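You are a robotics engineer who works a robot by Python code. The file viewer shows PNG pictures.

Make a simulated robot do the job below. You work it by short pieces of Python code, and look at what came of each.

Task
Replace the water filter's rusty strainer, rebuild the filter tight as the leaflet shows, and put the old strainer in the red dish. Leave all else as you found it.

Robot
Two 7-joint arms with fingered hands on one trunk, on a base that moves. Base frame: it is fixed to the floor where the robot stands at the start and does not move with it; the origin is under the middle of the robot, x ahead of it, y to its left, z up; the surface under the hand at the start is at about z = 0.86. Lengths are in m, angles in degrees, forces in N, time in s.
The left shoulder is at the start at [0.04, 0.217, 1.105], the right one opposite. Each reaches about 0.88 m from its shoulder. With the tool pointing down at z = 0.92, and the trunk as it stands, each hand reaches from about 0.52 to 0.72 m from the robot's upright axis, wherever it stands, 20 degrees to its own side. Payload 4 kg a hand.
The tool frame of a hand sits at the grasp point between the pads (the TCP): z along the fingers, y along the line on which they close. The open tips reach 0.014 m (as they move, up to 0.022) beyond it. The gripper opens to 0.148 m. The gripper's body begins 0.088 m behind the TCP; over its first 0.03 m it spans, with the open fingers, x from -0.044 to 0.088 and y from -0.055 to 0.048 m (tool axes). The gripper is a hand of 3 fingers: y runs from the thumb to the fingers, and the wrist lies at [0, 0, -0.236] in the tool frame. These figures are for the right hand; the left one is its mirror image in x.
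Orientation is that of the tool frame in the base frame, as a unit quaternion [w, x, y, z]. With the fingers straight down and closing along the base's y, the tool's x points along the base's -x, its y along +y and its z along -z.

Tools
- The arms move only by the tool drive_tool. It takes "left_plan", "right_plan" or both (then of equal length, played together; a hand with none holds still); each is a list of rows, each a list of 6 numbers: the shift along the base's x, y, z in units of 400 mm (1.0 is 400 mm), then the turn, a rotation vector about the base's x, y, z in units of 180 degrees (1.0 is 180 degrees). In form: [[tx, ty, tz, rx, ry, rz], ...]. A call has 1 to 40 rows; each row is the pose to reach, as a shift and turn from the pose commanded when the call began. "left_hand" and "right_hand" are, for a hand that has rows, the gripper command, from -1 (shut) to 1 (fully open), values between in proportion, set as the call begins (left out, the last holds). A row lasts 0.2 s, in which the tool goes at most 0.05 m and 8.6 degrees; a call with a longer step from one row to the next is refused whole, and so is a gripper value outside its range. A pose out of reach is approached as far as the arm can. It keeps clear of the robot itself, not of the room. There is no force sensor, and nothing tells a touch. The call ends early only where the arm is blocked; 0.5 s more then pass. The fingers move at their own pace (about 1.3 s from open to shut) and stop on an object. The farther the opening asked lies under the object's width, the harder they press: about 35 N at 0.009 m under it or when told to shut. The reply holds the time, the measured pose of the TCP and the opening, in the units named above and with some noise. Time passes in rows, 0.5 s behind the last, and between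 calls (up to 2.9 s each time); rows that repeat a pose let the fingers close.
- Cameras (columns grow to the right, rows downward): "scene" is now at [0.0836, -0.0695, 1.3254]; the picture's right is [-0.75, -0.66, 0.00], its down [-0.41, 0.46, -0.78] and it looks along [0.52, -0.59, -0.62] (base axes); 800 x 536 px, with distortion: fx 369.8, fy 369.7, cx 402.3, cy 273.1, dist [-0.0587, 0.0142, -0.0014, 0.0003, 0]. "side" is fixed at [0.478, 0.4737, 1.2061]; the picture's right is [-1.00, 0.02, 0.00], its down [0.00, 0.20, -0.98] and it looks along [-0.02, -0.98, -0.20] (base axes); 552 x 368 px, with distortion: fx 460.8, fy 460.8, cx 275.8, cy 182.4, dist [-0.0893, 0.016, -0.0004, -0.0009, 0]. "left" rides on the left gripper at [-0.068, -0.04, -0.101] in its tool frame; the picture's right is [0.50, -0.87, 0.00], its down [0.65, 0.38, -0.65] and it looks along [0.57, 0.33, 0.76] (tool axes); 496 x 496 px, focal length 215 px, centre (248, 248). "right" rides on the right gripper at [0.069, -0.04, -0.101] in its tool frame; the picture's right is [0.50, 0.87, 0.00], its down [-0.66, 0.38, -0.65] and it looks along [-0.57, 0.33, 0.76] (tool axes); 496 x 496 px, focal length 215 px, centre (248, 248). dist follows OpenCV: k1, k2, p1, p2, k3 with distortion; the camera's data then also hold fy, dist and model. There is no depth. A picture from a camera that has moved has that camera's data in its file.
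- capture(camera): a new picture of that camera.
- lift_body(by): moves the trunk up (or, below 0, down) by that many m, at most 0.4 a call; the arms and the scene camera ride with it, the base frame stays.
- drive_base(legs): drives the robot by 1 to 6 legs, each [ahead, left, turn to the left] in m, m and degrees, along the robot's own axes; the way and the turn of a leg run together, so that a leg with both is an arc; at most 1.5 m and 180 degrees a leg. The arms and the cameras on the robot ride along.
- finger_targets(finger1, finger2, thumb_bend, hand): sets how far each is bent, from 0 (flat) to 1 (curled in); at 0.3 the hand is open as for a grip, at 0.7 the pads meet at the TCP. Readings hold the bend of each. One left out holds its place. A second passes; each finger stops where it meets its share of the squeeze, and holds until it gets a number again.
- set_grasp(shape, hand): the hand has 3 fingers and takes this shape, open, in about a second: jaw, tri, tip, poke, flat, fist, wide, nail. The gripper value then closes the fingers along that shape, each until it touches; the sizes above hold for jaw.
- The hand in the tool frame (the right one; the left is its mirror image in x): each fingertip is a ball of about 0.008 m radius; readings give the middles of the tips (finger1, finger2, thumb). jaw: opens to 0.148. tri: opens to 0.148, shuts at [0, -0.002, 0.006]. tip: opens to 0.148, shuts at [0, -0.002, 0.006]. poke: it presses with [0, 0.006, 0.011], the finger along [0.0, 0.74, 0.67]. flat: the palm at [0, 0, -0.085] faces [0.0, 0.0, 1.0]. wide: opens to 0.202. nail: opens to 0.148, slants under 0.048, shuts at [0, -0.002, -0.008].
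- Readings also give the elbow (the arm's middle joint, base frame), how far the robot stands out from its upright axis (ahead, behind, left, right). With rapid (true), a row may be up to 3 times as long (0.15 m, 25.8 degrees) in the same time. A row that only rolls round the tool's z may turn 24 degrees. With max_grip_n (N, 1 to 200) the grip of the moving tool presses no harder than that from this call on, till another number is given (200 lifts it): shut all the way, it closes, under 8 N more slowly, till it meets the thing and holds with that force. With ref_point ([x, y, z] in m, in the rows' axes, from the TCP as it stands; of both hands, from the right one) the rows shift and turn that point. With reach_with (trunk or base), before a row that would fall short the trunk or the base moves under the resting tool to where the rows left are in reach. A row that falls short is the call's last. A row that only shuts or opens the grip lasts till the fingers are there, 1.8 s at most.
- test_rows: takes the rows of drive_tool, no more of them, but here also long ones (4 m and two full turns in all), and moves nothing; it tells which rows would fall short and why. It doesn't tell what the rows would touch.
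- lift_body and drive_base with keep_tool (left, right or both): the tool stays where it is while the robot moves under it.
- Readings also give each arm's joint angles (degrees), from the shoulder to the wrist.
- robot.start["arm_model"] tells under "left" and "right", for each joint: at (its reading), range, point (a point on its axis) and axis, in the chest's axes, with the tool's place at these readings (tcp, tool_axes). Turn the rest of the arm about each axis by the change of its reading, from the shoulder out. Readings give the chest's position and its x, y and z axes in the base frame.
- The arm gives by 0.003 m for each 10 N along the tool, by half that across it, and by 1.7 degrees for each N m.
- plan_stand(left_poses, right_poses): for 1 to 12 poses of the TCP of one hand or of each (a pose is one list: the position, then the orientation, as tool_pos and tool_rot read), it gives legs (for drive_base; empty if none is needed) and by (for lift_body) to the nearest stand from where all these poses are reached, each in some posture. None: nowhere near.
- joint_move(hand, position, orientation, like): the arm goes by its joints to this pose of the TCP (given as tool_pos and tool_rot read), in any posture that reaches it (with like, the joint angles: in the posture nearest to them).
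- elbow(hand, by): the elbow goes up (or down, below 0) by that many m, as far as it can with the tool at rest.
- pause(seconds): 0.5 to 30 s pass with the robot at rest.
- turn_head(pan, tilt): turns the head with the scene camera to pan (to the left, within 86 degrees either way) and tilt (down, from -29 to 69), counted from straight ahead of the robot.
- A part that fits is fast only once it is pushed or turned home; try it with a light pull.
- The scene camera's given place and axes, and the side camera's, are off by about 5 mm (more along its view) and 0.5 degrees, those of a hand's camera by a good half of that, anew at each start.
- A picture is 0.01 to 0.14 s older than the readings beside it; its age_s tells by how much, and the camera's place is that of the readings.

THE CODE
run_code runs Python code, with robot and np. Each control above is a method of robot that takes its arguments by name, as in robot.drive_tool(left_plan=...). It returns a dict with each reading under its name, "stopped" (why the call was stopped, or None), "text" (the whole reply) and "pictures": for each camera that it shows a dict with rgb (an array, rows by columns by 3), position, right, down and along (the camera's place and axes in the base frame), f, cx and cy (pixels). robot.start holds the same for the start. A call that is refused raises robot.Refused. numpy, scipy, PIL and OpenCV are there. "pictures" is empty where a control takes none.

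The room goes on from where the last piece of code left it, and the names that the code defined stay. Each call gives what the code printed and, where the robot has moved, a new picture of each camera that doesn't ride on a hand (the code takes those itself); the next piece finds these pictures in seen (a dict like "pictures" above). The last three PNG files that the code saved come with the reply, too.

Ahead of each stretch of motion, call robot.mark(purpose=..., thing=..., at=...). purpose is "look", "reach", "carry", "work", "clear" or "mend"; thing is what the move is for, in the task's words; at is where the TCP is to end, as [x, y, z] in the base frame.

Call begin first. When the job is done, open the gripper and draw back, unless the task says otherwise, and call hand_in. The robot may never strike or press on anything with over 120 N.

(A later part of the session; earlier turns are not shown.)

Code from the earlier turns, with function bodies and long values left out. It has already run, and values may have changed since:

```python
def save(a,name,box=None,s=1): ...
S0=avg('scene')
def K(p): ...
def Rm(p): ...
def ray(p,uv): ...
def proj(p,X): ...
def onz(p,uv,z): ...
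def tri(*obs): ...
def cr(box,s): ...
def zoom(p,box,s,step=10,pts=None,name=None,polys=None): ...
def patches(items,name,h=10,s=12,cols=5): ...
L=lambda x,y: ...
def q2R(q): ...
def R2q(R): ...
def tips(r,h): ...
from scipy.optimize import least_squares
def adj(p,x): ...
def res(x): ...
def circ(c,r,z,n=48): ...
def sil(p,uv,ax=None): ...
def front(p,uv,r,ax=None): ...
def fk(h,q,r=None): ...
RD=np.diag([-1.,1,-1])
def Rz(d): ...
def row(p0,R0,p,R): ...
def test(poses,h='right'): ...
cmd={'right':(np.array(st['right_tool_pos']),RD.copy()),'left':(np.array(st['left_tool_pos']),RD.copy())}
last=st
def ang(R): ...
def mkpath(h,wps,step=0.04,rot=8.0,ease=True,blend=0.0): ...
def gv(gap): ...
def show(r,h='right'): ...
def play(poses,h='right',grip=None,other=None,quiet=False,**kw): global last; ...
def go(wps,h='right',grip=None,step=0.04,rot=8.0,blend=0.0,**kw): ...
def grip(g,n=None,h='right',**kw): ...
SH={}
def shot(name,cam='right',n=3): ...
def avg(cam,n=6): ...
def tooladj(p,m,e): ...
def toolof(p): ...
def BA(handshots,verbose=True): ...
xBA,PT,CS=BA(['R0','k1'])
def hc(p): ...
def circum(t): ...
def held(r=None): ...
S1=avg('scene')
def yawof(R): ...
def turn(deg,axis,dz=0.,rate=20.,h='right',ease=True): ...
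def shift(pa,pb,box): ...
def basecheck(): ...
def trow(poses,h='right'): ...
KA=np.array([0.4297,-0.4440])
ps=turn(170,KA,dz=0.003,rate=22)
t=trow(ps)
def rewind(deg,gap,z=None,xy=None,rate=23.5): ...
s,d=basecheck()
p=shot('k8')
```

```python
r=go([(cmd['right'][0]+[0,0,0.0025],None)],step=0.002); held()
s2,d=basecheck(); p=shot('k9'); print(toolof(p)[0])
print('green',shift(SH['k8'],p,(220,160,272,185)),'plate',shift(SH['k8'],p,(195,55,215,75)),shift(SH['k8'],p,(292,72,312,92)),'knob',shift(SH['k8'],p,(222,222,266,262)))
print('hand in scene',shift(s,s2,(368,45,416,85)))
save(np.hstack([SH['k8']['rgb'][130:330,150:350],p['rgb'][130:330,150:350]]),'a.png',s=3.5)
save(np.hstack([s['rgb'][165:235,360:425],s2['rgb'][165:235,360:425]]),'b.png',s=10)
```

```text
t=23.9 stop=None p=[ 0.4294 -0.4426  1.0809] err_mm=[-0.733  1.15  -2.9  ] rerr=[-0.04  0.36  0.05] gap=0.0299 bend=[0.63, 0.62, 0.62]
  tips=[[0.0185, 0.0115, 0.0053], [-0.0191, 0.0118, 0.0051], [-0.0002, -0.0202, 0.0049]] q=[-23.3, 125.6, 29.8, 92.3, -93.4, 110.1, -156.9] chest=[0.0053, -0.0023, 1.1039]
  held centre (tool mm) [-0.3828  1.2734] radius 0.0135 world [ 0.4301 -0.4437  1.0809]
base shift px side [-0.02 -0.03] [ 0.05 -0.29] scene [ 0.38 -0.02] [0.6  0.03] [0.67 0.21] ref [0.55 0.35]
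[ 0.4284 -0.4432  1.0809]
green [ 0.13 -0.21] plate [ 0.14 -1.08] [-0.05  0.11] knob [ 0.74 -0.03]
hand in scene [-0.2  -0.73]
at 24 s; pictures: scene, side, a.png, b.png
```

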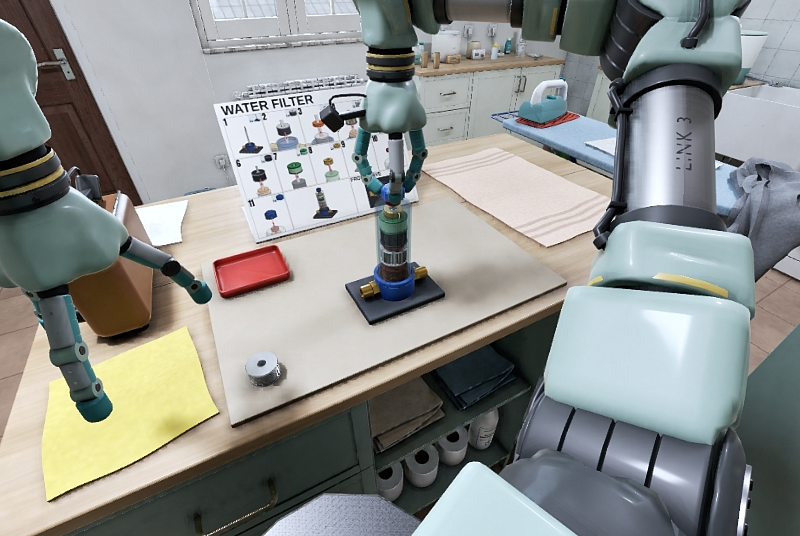

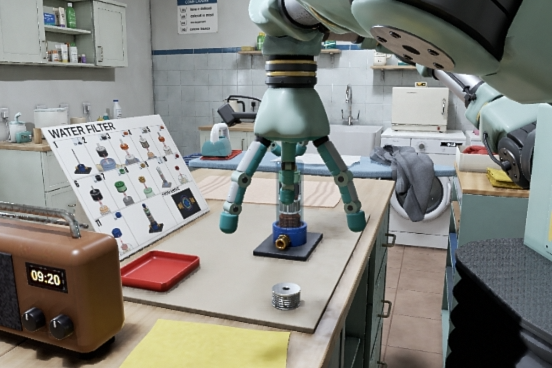

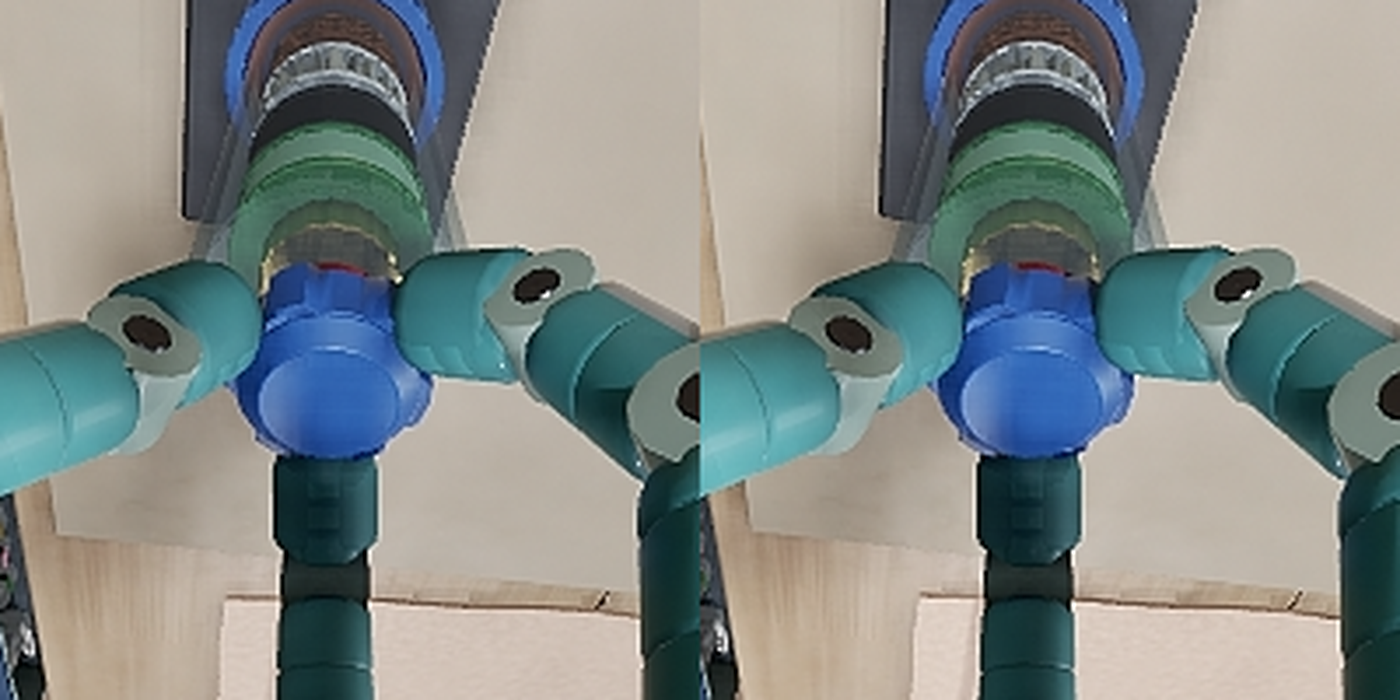

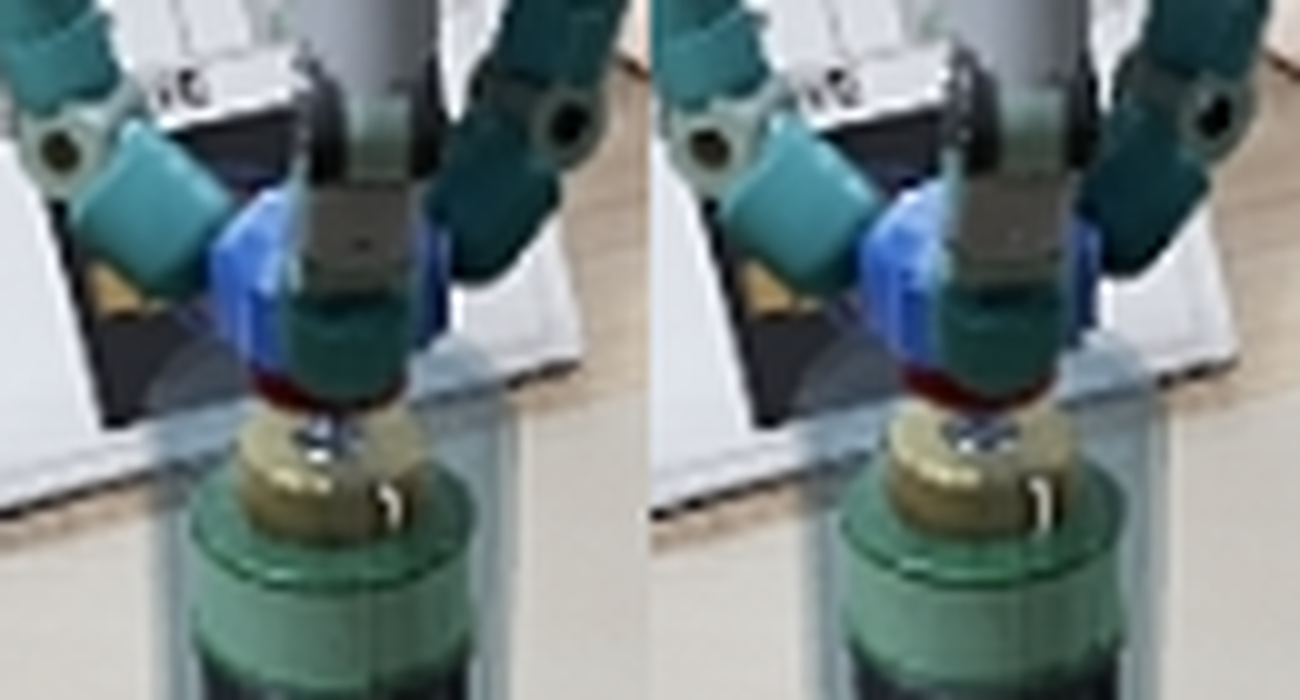

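```python
KC=np.array([0.4299,-0.4439])
def unscrew(z,name,ref,back=-300,fwd=300,dz=0.004,gap=0.050):
    rewind(back,gap,z=z,xy=KC)
    grip(-1,quiet=True); held()
    ps=turn(fwd,KC,dz=0,rate=23); n=len(ps)
    ps=[(p+[0,0,dz*(0.45*(i+1)/n+0.55*max(0,(i+1)/n-0.5)*2)],R) for i,(p,R) in enumerate(ps)]
    play(ps); held()
    s,d=basecheck(); p=shot(name); print(toolof(p)[0])
    save(np.hstack([SH[ref]['rgb'][130:330,150:350],p['rgb'][130:330,150:350]]),'a.png',s=3.5)
    save(np.hstack([S1['rgb'][165:235,360:425],s['rgb'][165:235,360:425]]),'b.png',s=10)
    return s,p
s,p=unscrew(1.0797,'k10','k9')
print('green',shift(SH['k9'],p,(220,160,272,185)),'knob',shift(SH['k9'],p,(222,222,266,262)),'hand in scene',shift(s2,s,(368,45,416,85)))
```

```text
held centre (tool mm) [ 1.0368 -0.2071] radius 0.0139 world [ 0.4285 -0.444   1.0794]
t=34.1 stop=None p=[ 0.4283 -0.4437  1.0794] err_mm=[-1.6  0.2 -4.3] rerr=[-0.05  0.1  -0.1 ] gap=0.0316 bend=[0.62, 0.64, 0.61]
  tips=[[0.0206, 0.0109, 0.0056], [-0.0172, 0.0114, 0.0054], [-0.0004, -0.0221, 0.0043]] q=[-22.9, 125.5, 29.7, 92.3, -93.5, 110.4, -157.0] chest=[0.0053, -0.0035, 1.1042]
  held centre (tool mm) [ 1.5504 -0.1593] radius 0.014 world [ 0.4292 -0.4424  1.0794]
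base shift px side [ 0.2  -0.01] [ 0.14 -0.08] scene [ 0.21 -0.12] [0.43 0.02] [ 0.34 -0.14] ref [-0.12  0.41]
[ 0.4278 -0.446   1.0807]
green [-0.68 -3.38] knob [-0.84 -2.72] hand in scene [ 1.7  -1.38]
at 34 s; pictures: scene, side, a.png, b.png
```

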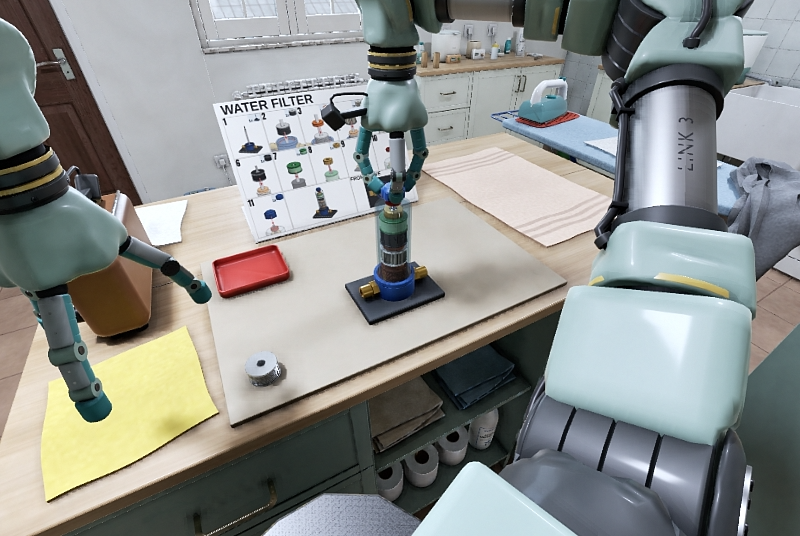

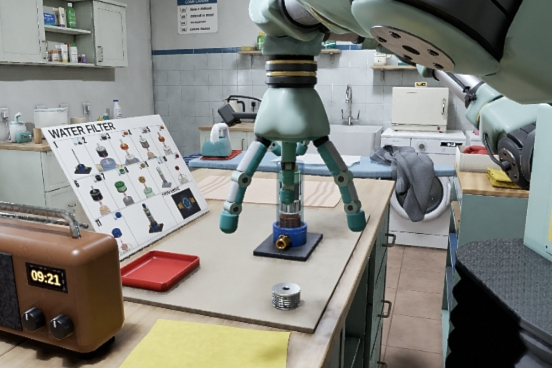

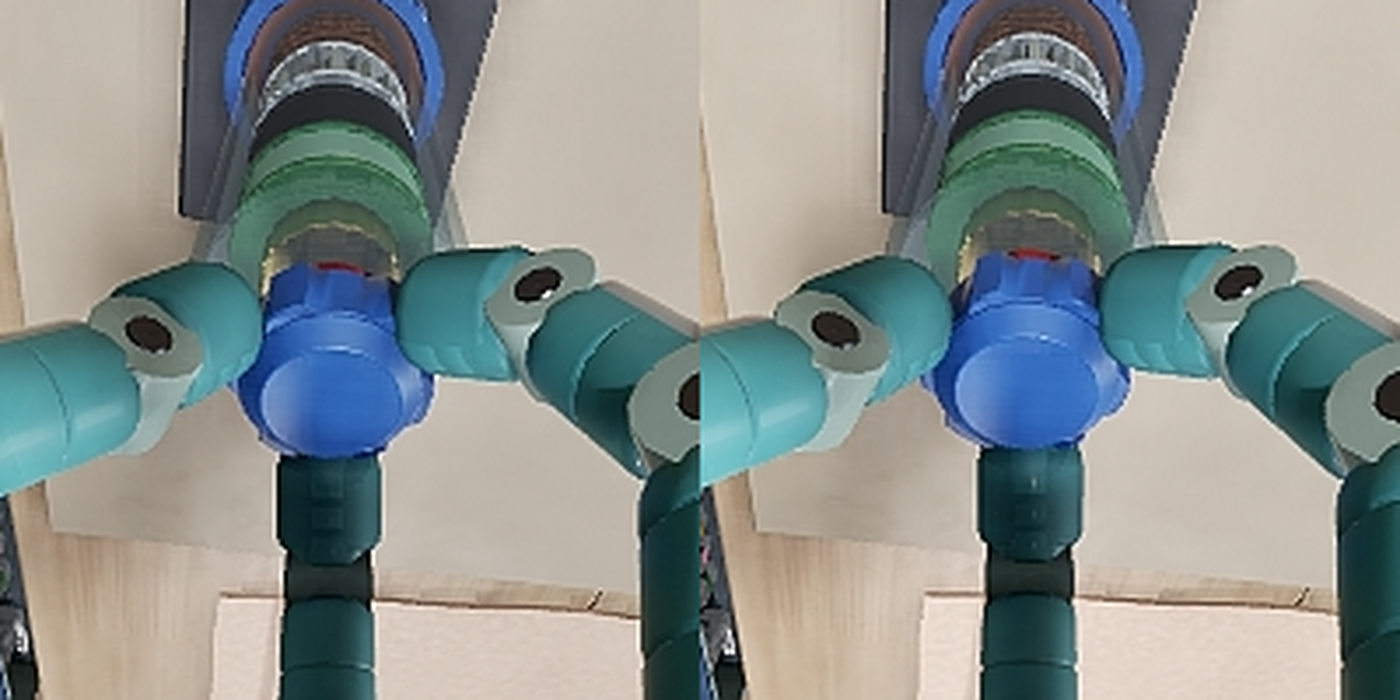

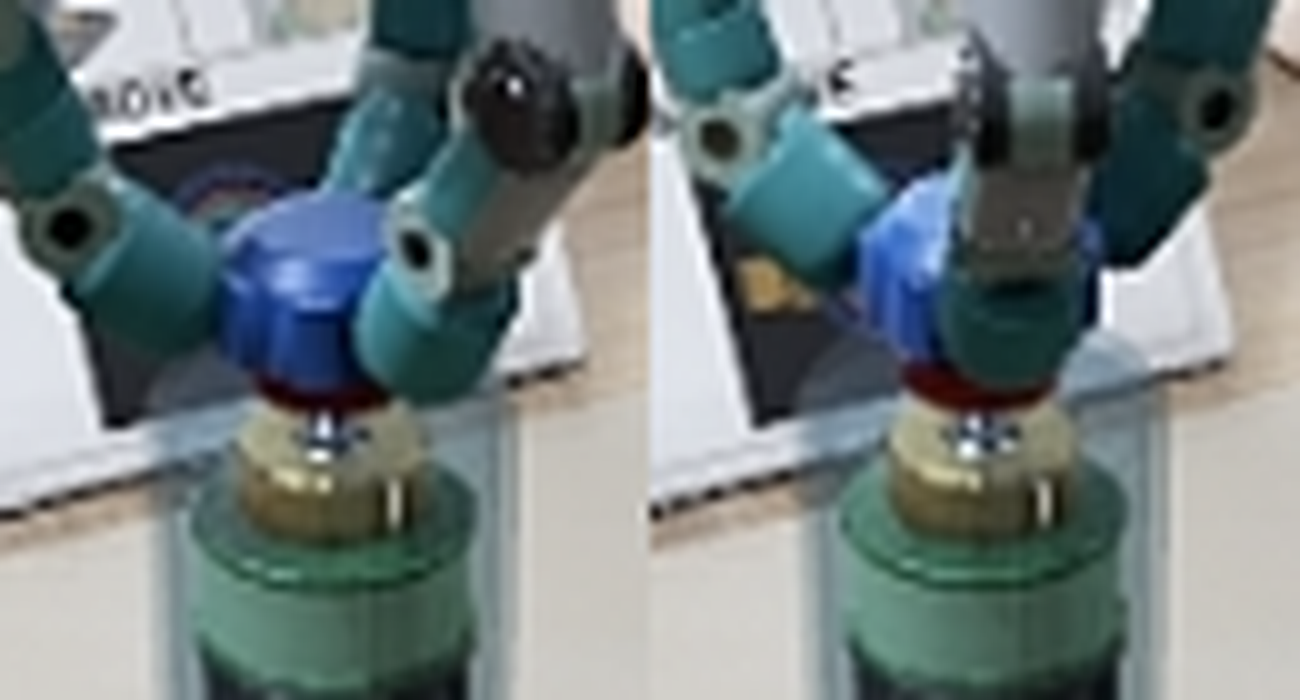

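```python
KC=np.array([0.4297,-0.4440])
s2=s
s,p=unscrew(1.0810,'k11','k10')
print('green',shift(SH['k10'],p,(220,160,272,185)),'knob',shift(SH['k10'],p,(222,222,266,262)),'hand in scene',shift(s2,s,(368,45,416,85)))
```

```text
held centre (tool mm) [-0.3084  1.1837] radius 0.0139 world [ 0.4285 -0.4419  1.0794]
t=43.7 stop=None p=[ 0.4294 -0.4426  1.0819] err_mm=[-0.3  1.4 -3.1] rerr=[0.01 0.26 0.31] gap=0.0307 bend=[0.64, 0.62, 0.62]
  tips=[[0.0179, 0.0092, 0.005], [-0.0195, 0.0117, 0.0049], [-0.0002, -0.0207, 0.0057]] q=[-22.7, 125.9, 29.2, 92.2, -92.8, 109.9, -157.3] chest=[0.006, -0.0019, 1.104]
  held centre (tool mm) [-1.4655  0.4945] radius 0.0132 world [ 0.4288 -0.444   1.0819]
base shift px side [ 0.23 -0.02] [ 0.15 -0.14] scene [0.66 0.13] [1.1  0.25] [0.99 0.24] ref [0.66 0.48]
[ 0.4279 -0.4425  1.0822]
green [-0.57  2.69] knob [-0.96  2.34] hand in scene [-0.46 -0.59]
at 44 s; pictures: scene, side, a.png, b.png
```

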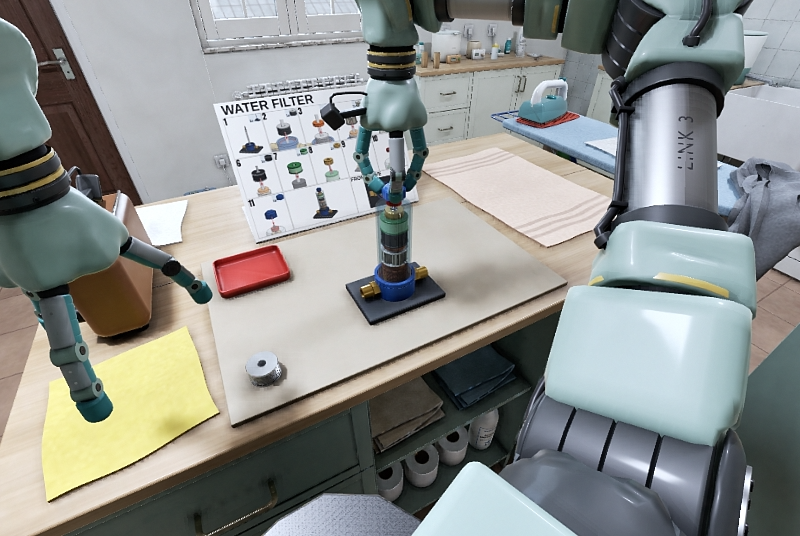

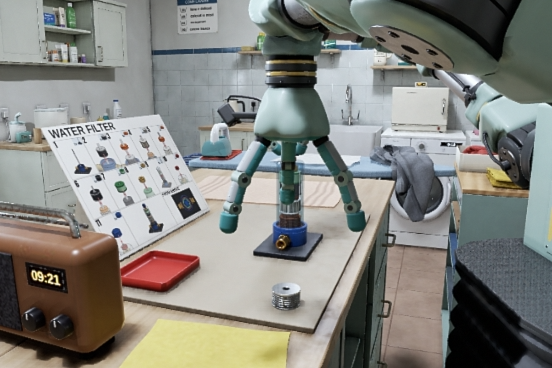

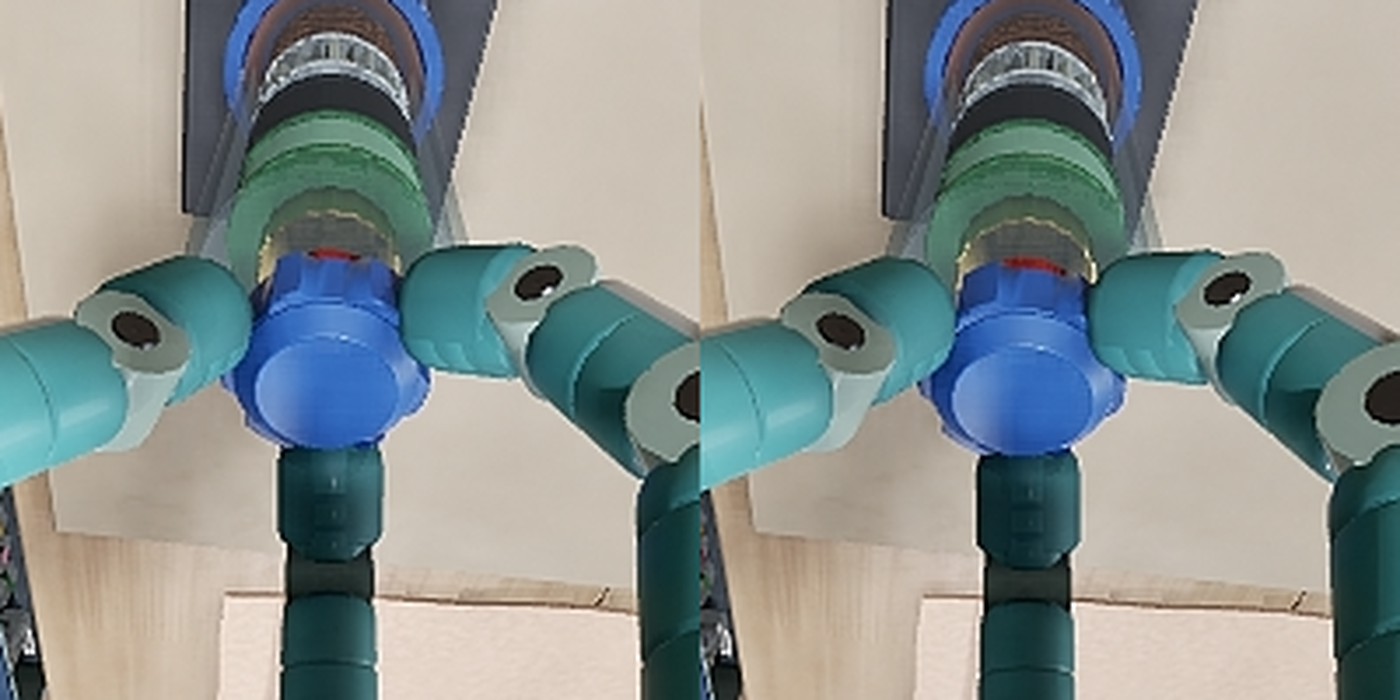

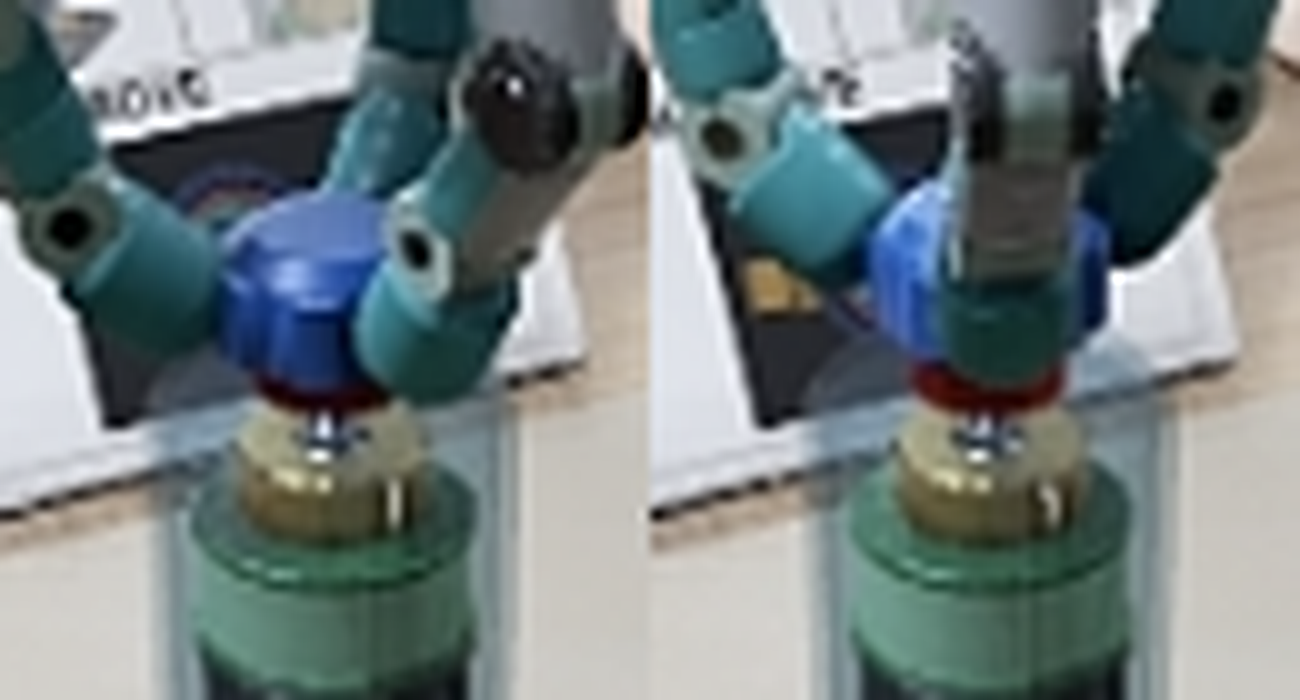

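```python
def zerr(p): return ((last['right_tool_pos'][2]+toolof(p)[0][2])/2-cmd['right'][0][2])*1000
z=1.0820; ref='k11'
for i in range(2):
    nm='k%d'%(12+i); s,p=unscrew(z,nm,ref); print('zerr',zerr(p)); ref=nm; z+=0.001
    if zerr(p)>-1.6: break
save(np.hstack([SH[k]['rgb'][185:270,215:275] for k in SH if k not in('R0','k1','k2','k4','k7','k9')]),'c.png',s=3.5)
```

```text
held centre (tool mm) [-0.3001  1.2095] radius 0.0139 world [ 0.4288 -0.4434  1.0816]
t=52.2 stop=None p=[ 0.4294 -0.4435  1.0873] err_mm=[-0.3  0.5  1.3] rerr=[ 0.15 -0.06 -0.1 ] gap=0.0306 bend=[0.62, 0.62, 0.62]
  tips=[[0.0192, 0.0112, 0.0047], [-0.0187, 0.0122, 0.0046], [0.0006, -0.0191, 0.0034]] q=[-22.6, 126.0, 29.3, 91.4, -92.9, 110.5, -157.8] chest=[0.0044, -0.0029, 1.1039]
  held centre (tool mm) [-0.0025  2.1288] radius 0.0132 world [ 0.431  -0.4449  1.0873]
base shift px side [0.26 0.02] [ 0.1  -0.11] scene [0.38 0.13] [0.58 0.02] [0.31 0.13] ref [0.37 0.05]
[ 0.427  -0.4436  1.0876]
zerr 1.4374278401116936
at 52 s; pictures: scene, side, a.png, b.png, c.png
```

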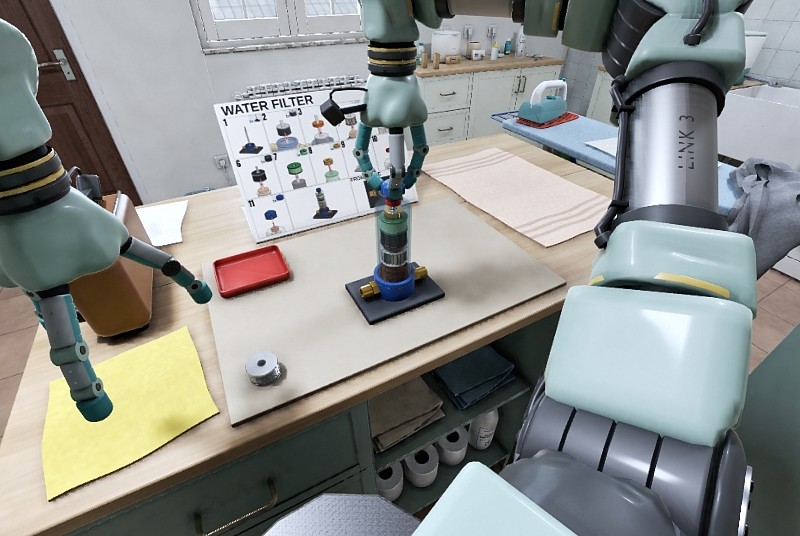

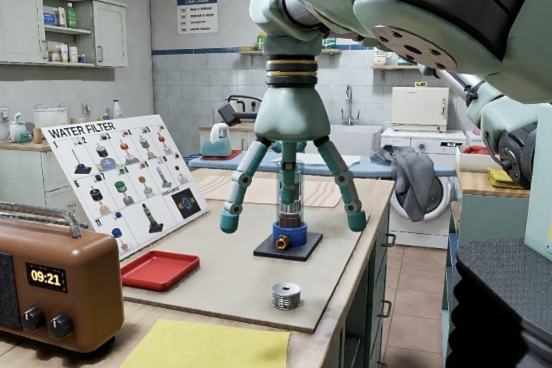

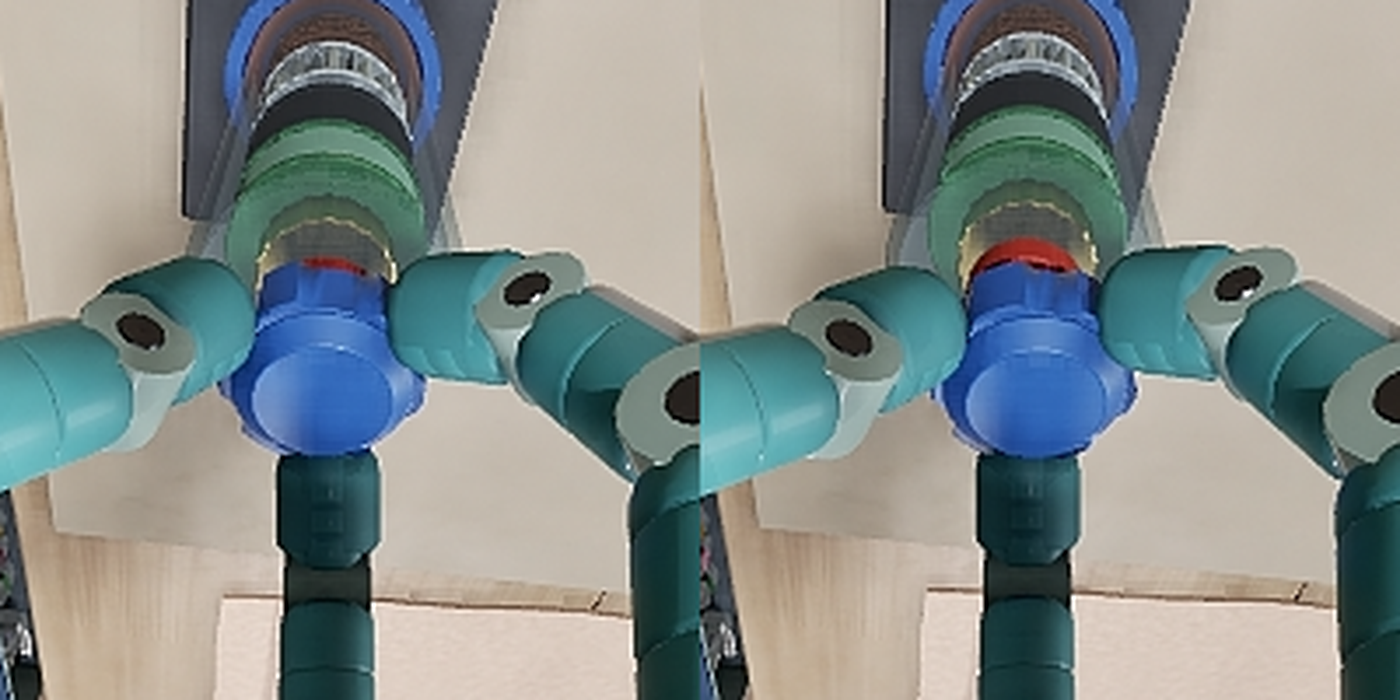

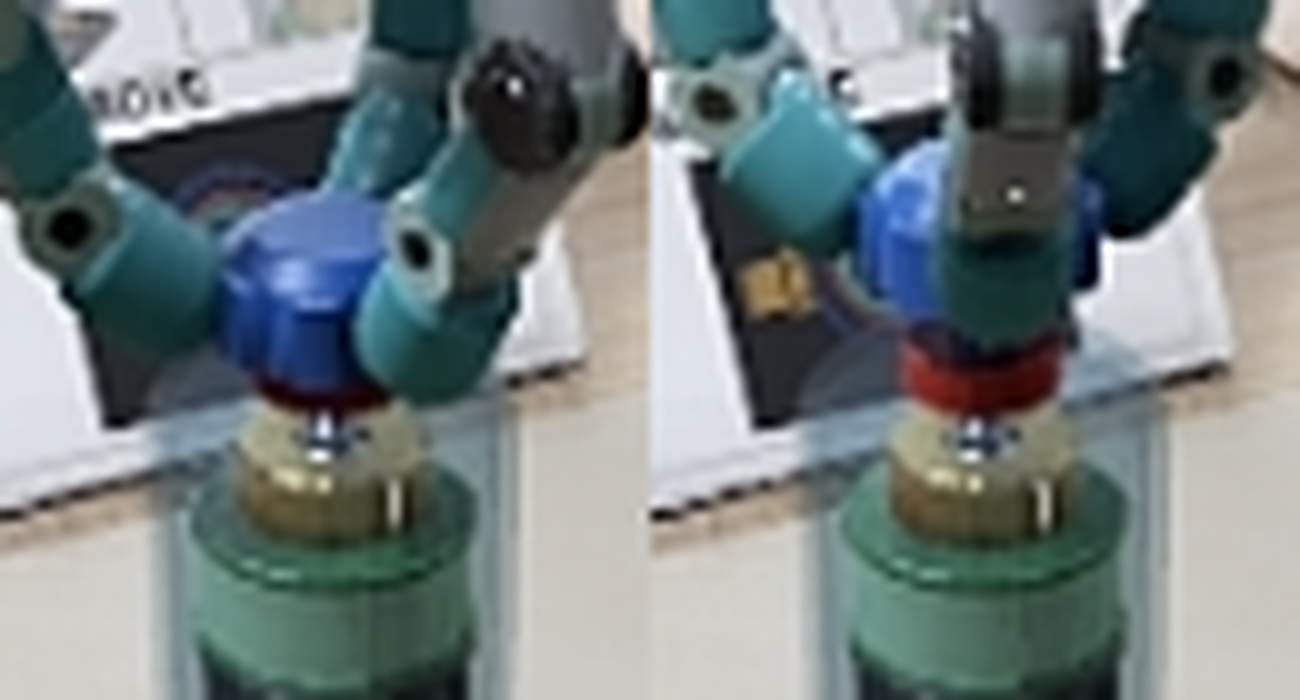

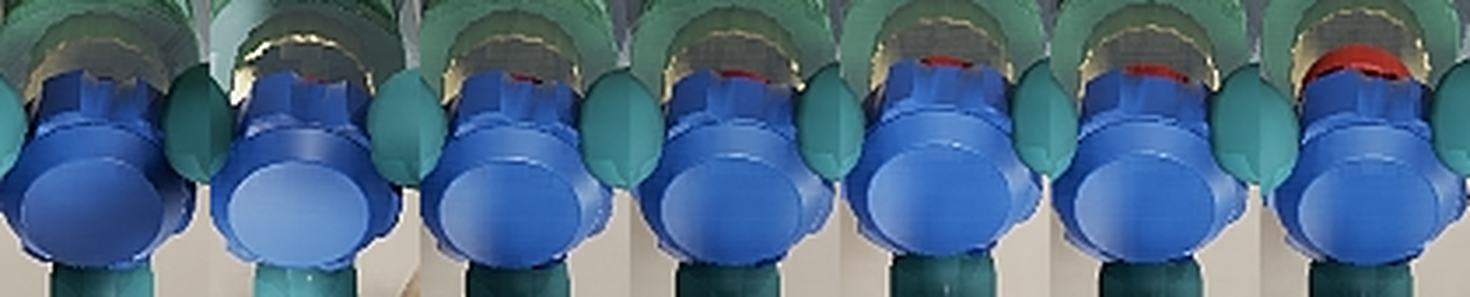

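```python
def un(u,n): return np.array([0.429,-0.444])+u*np.array([-0.341,-0.940])+n*np.array([0.940,-0.341])
PK={'knob':un(0.26,-0.085)}
print(PK)
p0_=cmd['right'][0]; Y=lambda y:Rz(y)@RD
wp=[(p0_+[0,0,0.022],None,0.015),([*(p0_[:2]*0.6+PK['knob']*0.4),1.10],Y(185)),([*PK['knob'],0.98],Y(125)),([*PK['knob'],0.900],Y(90)),([*PK['knob'],0.8850],Y(90),0.008)]
ps=mkpath('right',wp,step=0.04,rot=8.3,blend=0.8); print(len(ps),trow(ps))
robot.mark(purpose='carry',thing='blue knob, to the mat',at=[*PK['knob'],0.885])
r=play(ps); held(); p=shot('kp'); print(zerr(p))
s=avg('scene'); zoom(s,(360,180,430,240),12,name='b.png'); save(p['rgb'],'a.png',s=2)
```

```text
{'knob': array([ 0.2604, -0.6594])}
22 every row is in reach
right fingertips at the last pose, as now bent (base frame): [[0.248, -0.679, 0.879], [0.247, -0.64, 0.88], [0.278, -0.659, 0.881]]
t=57.0 stop=None p=[ 0.2581 -0.6592  0.8875] err_mm=[-2.34   0.215  2.5  ] rerr=[ 0.    0.   -0.24] gap=0.0307 bend=[0.62, 0.63, 0.62]
  tips=[[0.0192, 0.0112, 0.0047], [-0.0187, 0.0122, 0.0046], [0.0006, -0.0191, 0.0034]] q=[56.2, 105.3, -63.3, 93.2, -112.9, 100.2, -41.2] chest=[0.0047, -0.0017, 1.1023]
  held centre (tool mm) [-0.0025  2.1288] radius 0.0132 world [ 0.256  -0.6592  0.8875]
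2.7822201805629554
at 57 s; pictures: scene, side, b.png, a.png
```

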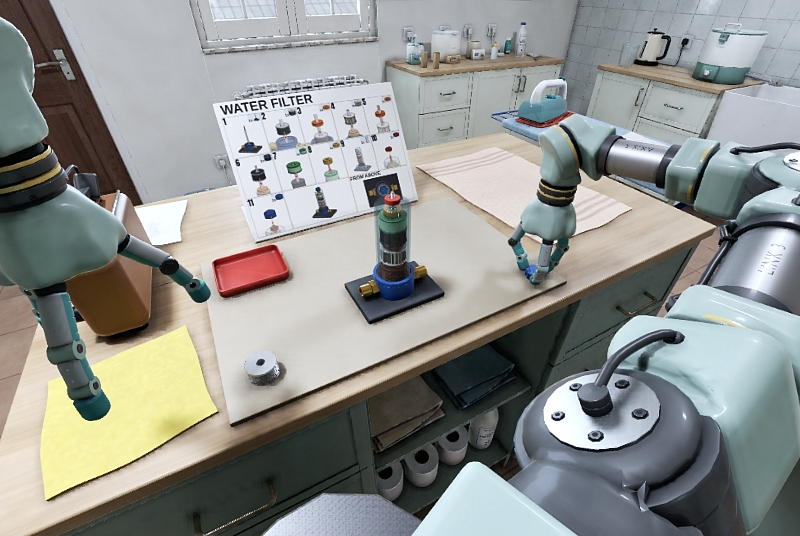

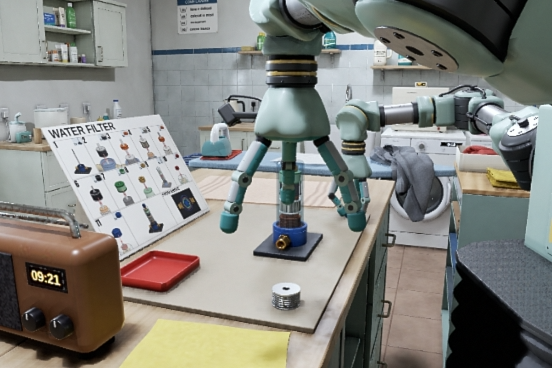

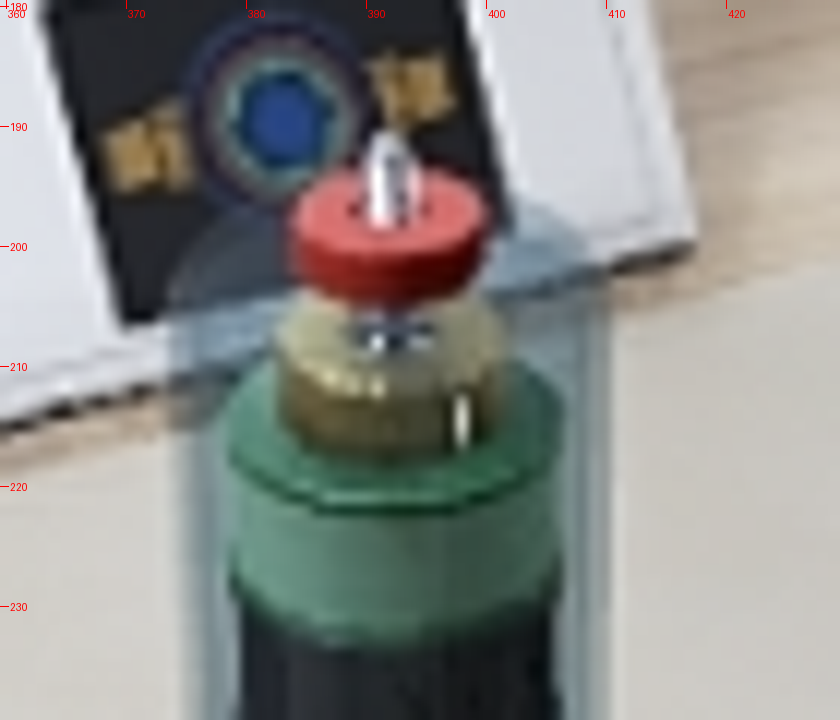

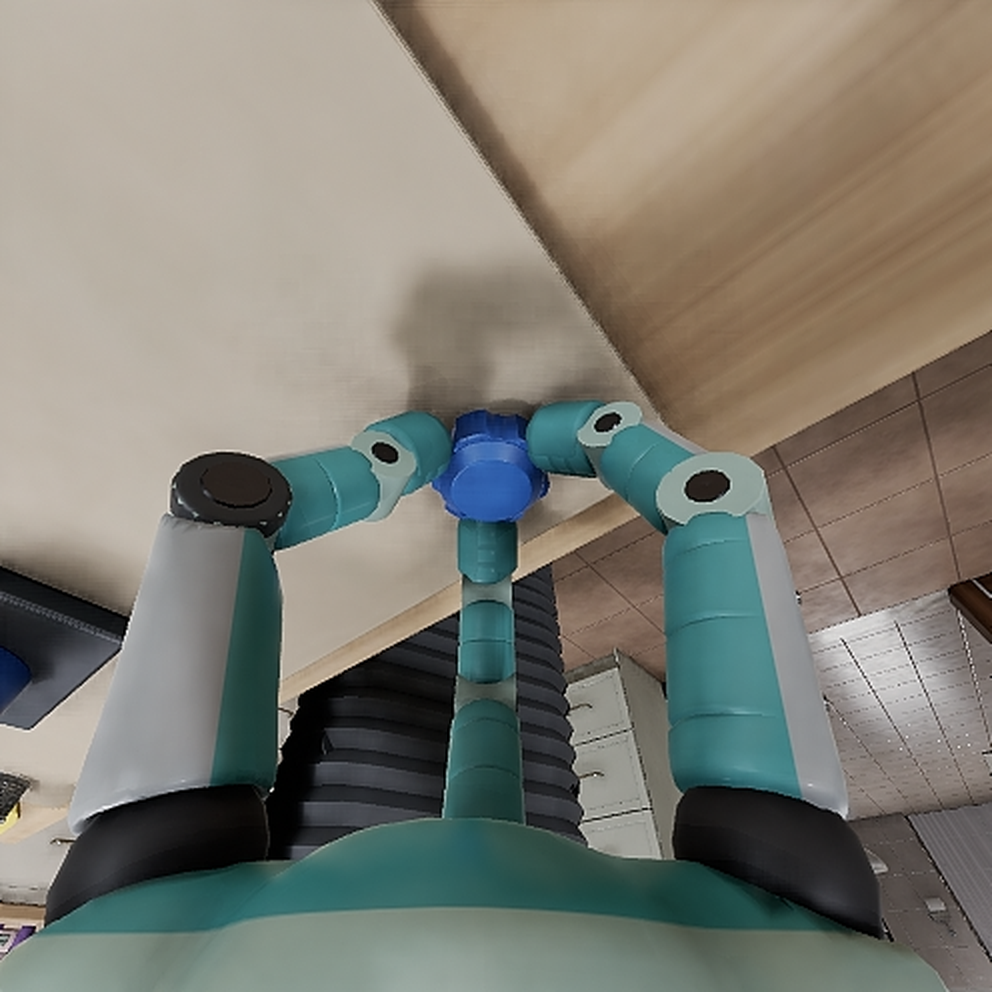

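```python
PARK={}
def release(gap,dz=0.0,**kw):
    p,R=cmd['right']; return play([(p+[0,0,dz],R)]*2,grip=gv(gap),quiet=True,**kw)
PARK['knob']=dict(cmd=cmd['right'],tips=last['right_fingertips'])
robot.mark(purpose='clear',thing='blue knob',at=[*PK['knob'],0.93])
release(0.055,0.0015); p=shot('kp2'); print(toolof(p)[0]); show(last)
robot.mark(purpose='reach',thing='clear bowl with the red washer on it',at=[0.4295,-0.444,1.045])
p0_=cmd['right'][0]
wp=[(p0_+[0,0,0.04],None),([*(p0_[:2]*0.7+KC*0.3),1.09],Y(60)),([*(p0_[:2]*0.4+KC*0.6),1.125],Y(40)),([*KC,1.12],Y(30)),([*KC,1.10],Y(30),0.02)]
r=go(wp,grip=gv(0.088),step=0.045,blend=0.8)
q=shot('b1'); print(toolof(q)[0])
save(np.hstack([p['rgb'],q['rgb']]),'a.png',s=1.5); zoom(q,(195,90,295,250),7,name='b.png')
```

```text
[ 0.2585 -0.6575  0.888 ]
t=57.9 stop=None p=[ 0.2584 -0.6596  0.8875] err_mm=[-2.04  -0.185  1.   ] rerr=[ 0.08  0.08 -0.24] gap=0.0492 bend=[0.56, 0.56, 0.57]
  tips=[[0.029, 0.0166, 0.0063], [-0.0289, 0.0176, 0.0057], [0.0004, -0.0312, 0.0053]] q=[56.1, 105.2, -63.1, 93.1, -113.0, 100.4, -41.3] chest=[0.0048, -0.002, 1.1022]
t=61.1 stop=None p=[ 0.4276 -0.4439  1.0988] err_mm=[-2.1  0.1 -1.2] rerr=[ 0.22  0.06 -0.09] gap=0.0886 bend=[0.46, 0.46, 0.46]
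  tips=[[0.0453, 0.0253, 0.0062], [-0.045, 0.0267, 0.0062], [-0.001, -0.0511, 0.0067]] q=[-31.5, 120.6, 48.5, 89.5, -109.1, 127.4, 37.2] chest=[0.0051, -0.0035, 1.1031]
[ 0.4285 -0.4422  1.1008]
at 61 s; pictures: scene, side, a.png, b.png
```

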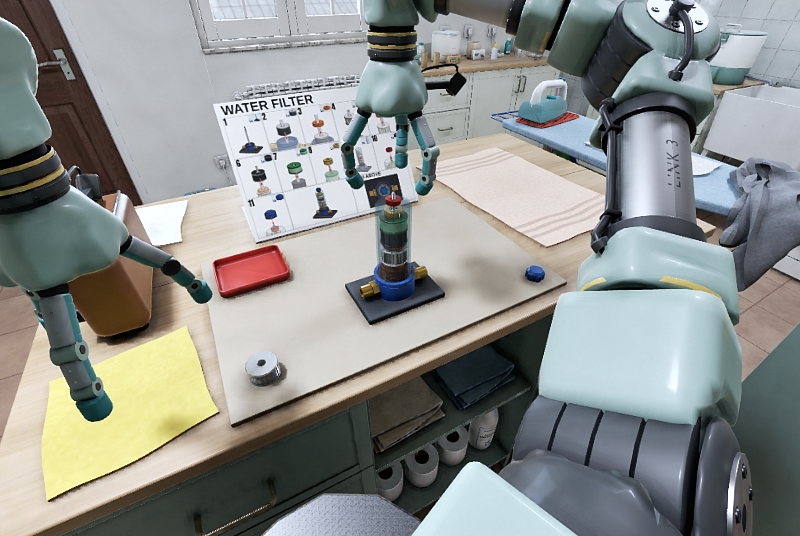

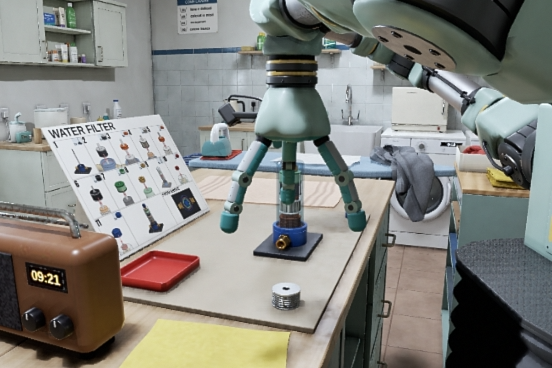

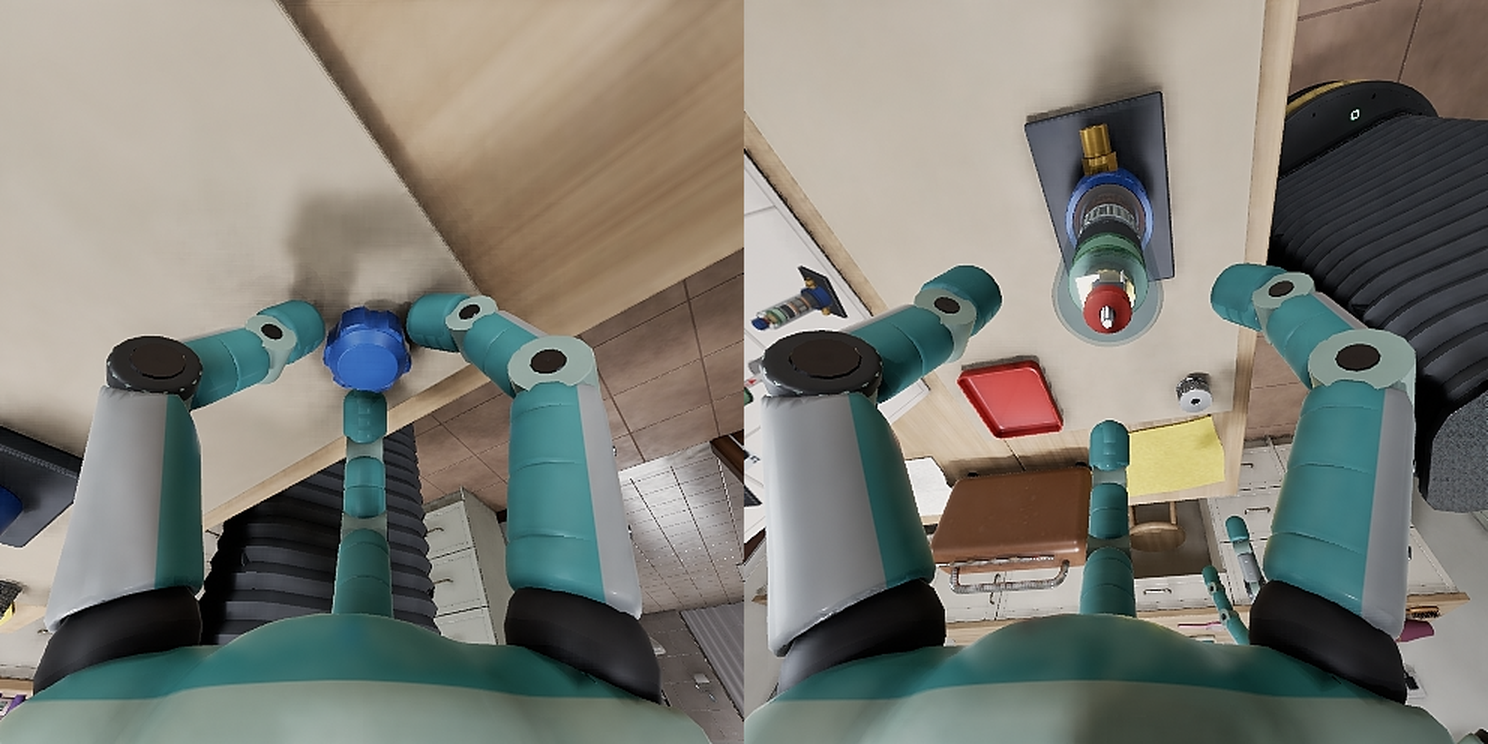

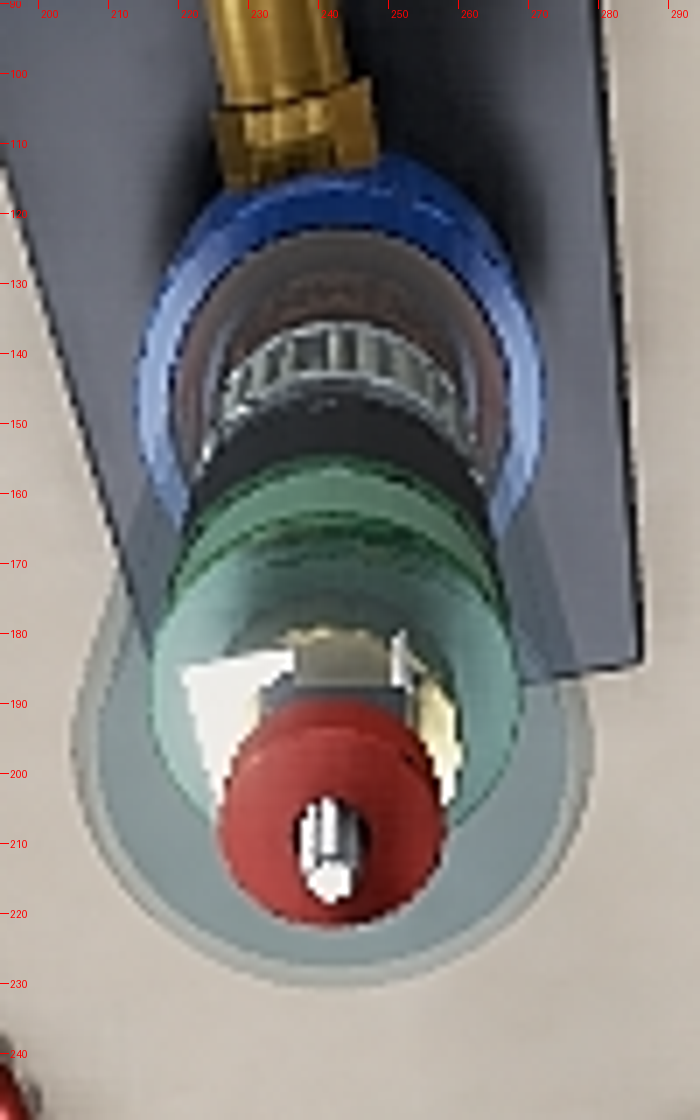

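```python
from scipy.ndimage import map_coordinates, gaussian_filter
def edges(p,P3,N3,w=3.0,sig=0.6):
    "search the strongest colour edge near projected points, along the projected normals"
    im=gaussian_filter(p['rgb'].astype(float),(sig,sig,0)); uv=proj(p,P3); tn=proj(p,P3+N3*1e-4)-uv
    nn=np.c_[tn[:,1],-tn[:,0]]; nn/=np.linalg.norm(nn,axis=1)[:,None]
    s=np.arange(-w-0.5,w+0.51,0.25); pts=uv[:,None]+nn[:,None]*s[None,:,None]
    v=np.stack([map_coordinates(im[...,k],[pts[...,1],pts[...,0]],order=3 if False else 1,mode='nearest') for k in range(3)],-1)
    g=np.linalg.norm(v[:,4:]-v[:,:-4],axis=-1); sc=s[2:-2]; g2=g*np.exp(-sc**2/(2*(1.3*w)**2)); i=g2.argmax(1); off=[]
    for k,j in enumerate(i):
        lo,hi=max(0,j-3),min(len(sc),j+4); ww=np.maximum(g[k,lo:hi]-0.7*g[k,j],0); off.append((ww*sc[lo:hi]).sum()/max(ww.sum(),1e-9))
    return uv+nn*np.array(off)[:,None],nn,g[np.arange(len(i)),i]
def fitc(p,c,r,arcs=((0,360),),free='xy',w=3.0,it=3,up=None,n=5,thr=6,extra=None):
    "fit a ring of radius r about c; arcs in degrees, 0 = towards the camera, 90 = picture's right"
    c=np.array(c,float); up=np.array([0,0,1.]) if up is None else np.array(up)
    e1=p['position']-c; e1-=up*(e1@up); e1/=np.linalg.norm(e1); e2=np.cross(up,e1)
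    if e2@p['right']<0: e2=-e2
    th=np.radians(np.concatenate([np.arange(a_,b_,n) for a_,b_ in arcs])); D_=np.outer(np.cos(th),e1)+np.outer(np.sin(th),e2); T_=-np.outer(np.sin(th),e1)+np.outer(np.cos(th),e2)
    x=np.r_[c,r]; idx=['xyzr'.index(k) for k in free]
    for k in range(it):
        E,nn,g=edges(p,x[:3]+x[3]*D_,T_,w if k==0 else max(1.5,w/(k+1))); ok=g>thr
        def res(d):
            y=x.copy(); y[idx]+=d; return (((proj(p,y[:3]+y[3]*D_)-E)*nn).sum(1))[ok]
        so=least_squares(res,np.zeros(len(idx)),loss='cauchy',f_scale=0.4,x_scale=1e-3); x[idx]+=so.x
    tt=np.linspace(0,2*np.pi,73); ring=x[:3]+x[3]*(np.outer(np.cos(tt),e1)+np.outer(np.sin(tt),e2))
    return dict(c=x[:3],r=x[3],med=np.median(np.abs(so.fun)),n=int(ok.sum()),poly=proj(p,ring),E=E[ok])
def pf(n,f): print(n,f['c'],round(f['r'],4),'med',round(f['med'],2),f['n'])
q=hc(SH['b1'])
f1=fitc(q,[0.429,-0.4438,1.066],0.012,free='xyr'); pf('red top',f1)
f2=fitc(q,[0.429,-0.4438,0.9235],0.0355,arcs=((50,125),(235,310)),free='xyr'); pf('cup',f2)
f3=fitc(q,[0.429,-0.4438,1.037],0.0225,arcs=((-120,120),),free='xyr'); pf('green',f3)
f4=fitc(q,[0.429,-0.4438,1.052],0.029,arcs=((80,280),),free='xyr'); pf('bowl',f4)
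Sn=adj(S0,xBA[:6]); s=avg('scene'); print(shift(S0,s,(337,276,356,294)),shift(S0,s,(432,284,452,304)))
print('tip',tri((q,(241.7,215.3)),(Sn,(392.4,191.3))),'red',tri((q,proj(q,f1['c'])[0]),(Sn,(392.3,197.3))))
zoom(q,(195,90,295,250),7,name='b.png',polys=[(f['poly'],(255,255,0)) for f in(f1,f2,f3,f4)],pts=proj(q,[[0.429,-0.4438,1.076]]))
zoom(s,(370,180,420,230),16,name='a.png',pts=[(392.4,191.3),(392.3,197.3)])
```

```text
red top [ 0.428  -0.4434  1.066 ] 0.0119 med 0.18 72
cup [ 0.4289 -0.4433  0.9235] 0.0354 med 0.12 30
green [ 0.4276 -0.4445  1.037 ] 0.0216 med 0.28 48
bowl [ 0.4289 -0.4423  1.052 ] 0.029 med 0.12 40
[ 0.38 -0.12] [ 0.31 -0.23]
tip (array([ 0.4283, -0.4436,  1.0763]), [0.0006, 0.0006]) red (array([ 0.4283, -0.4433,  1.0665]), [0.0005, 0.0005])
at 61 s; pictures: b.png, a.png
```

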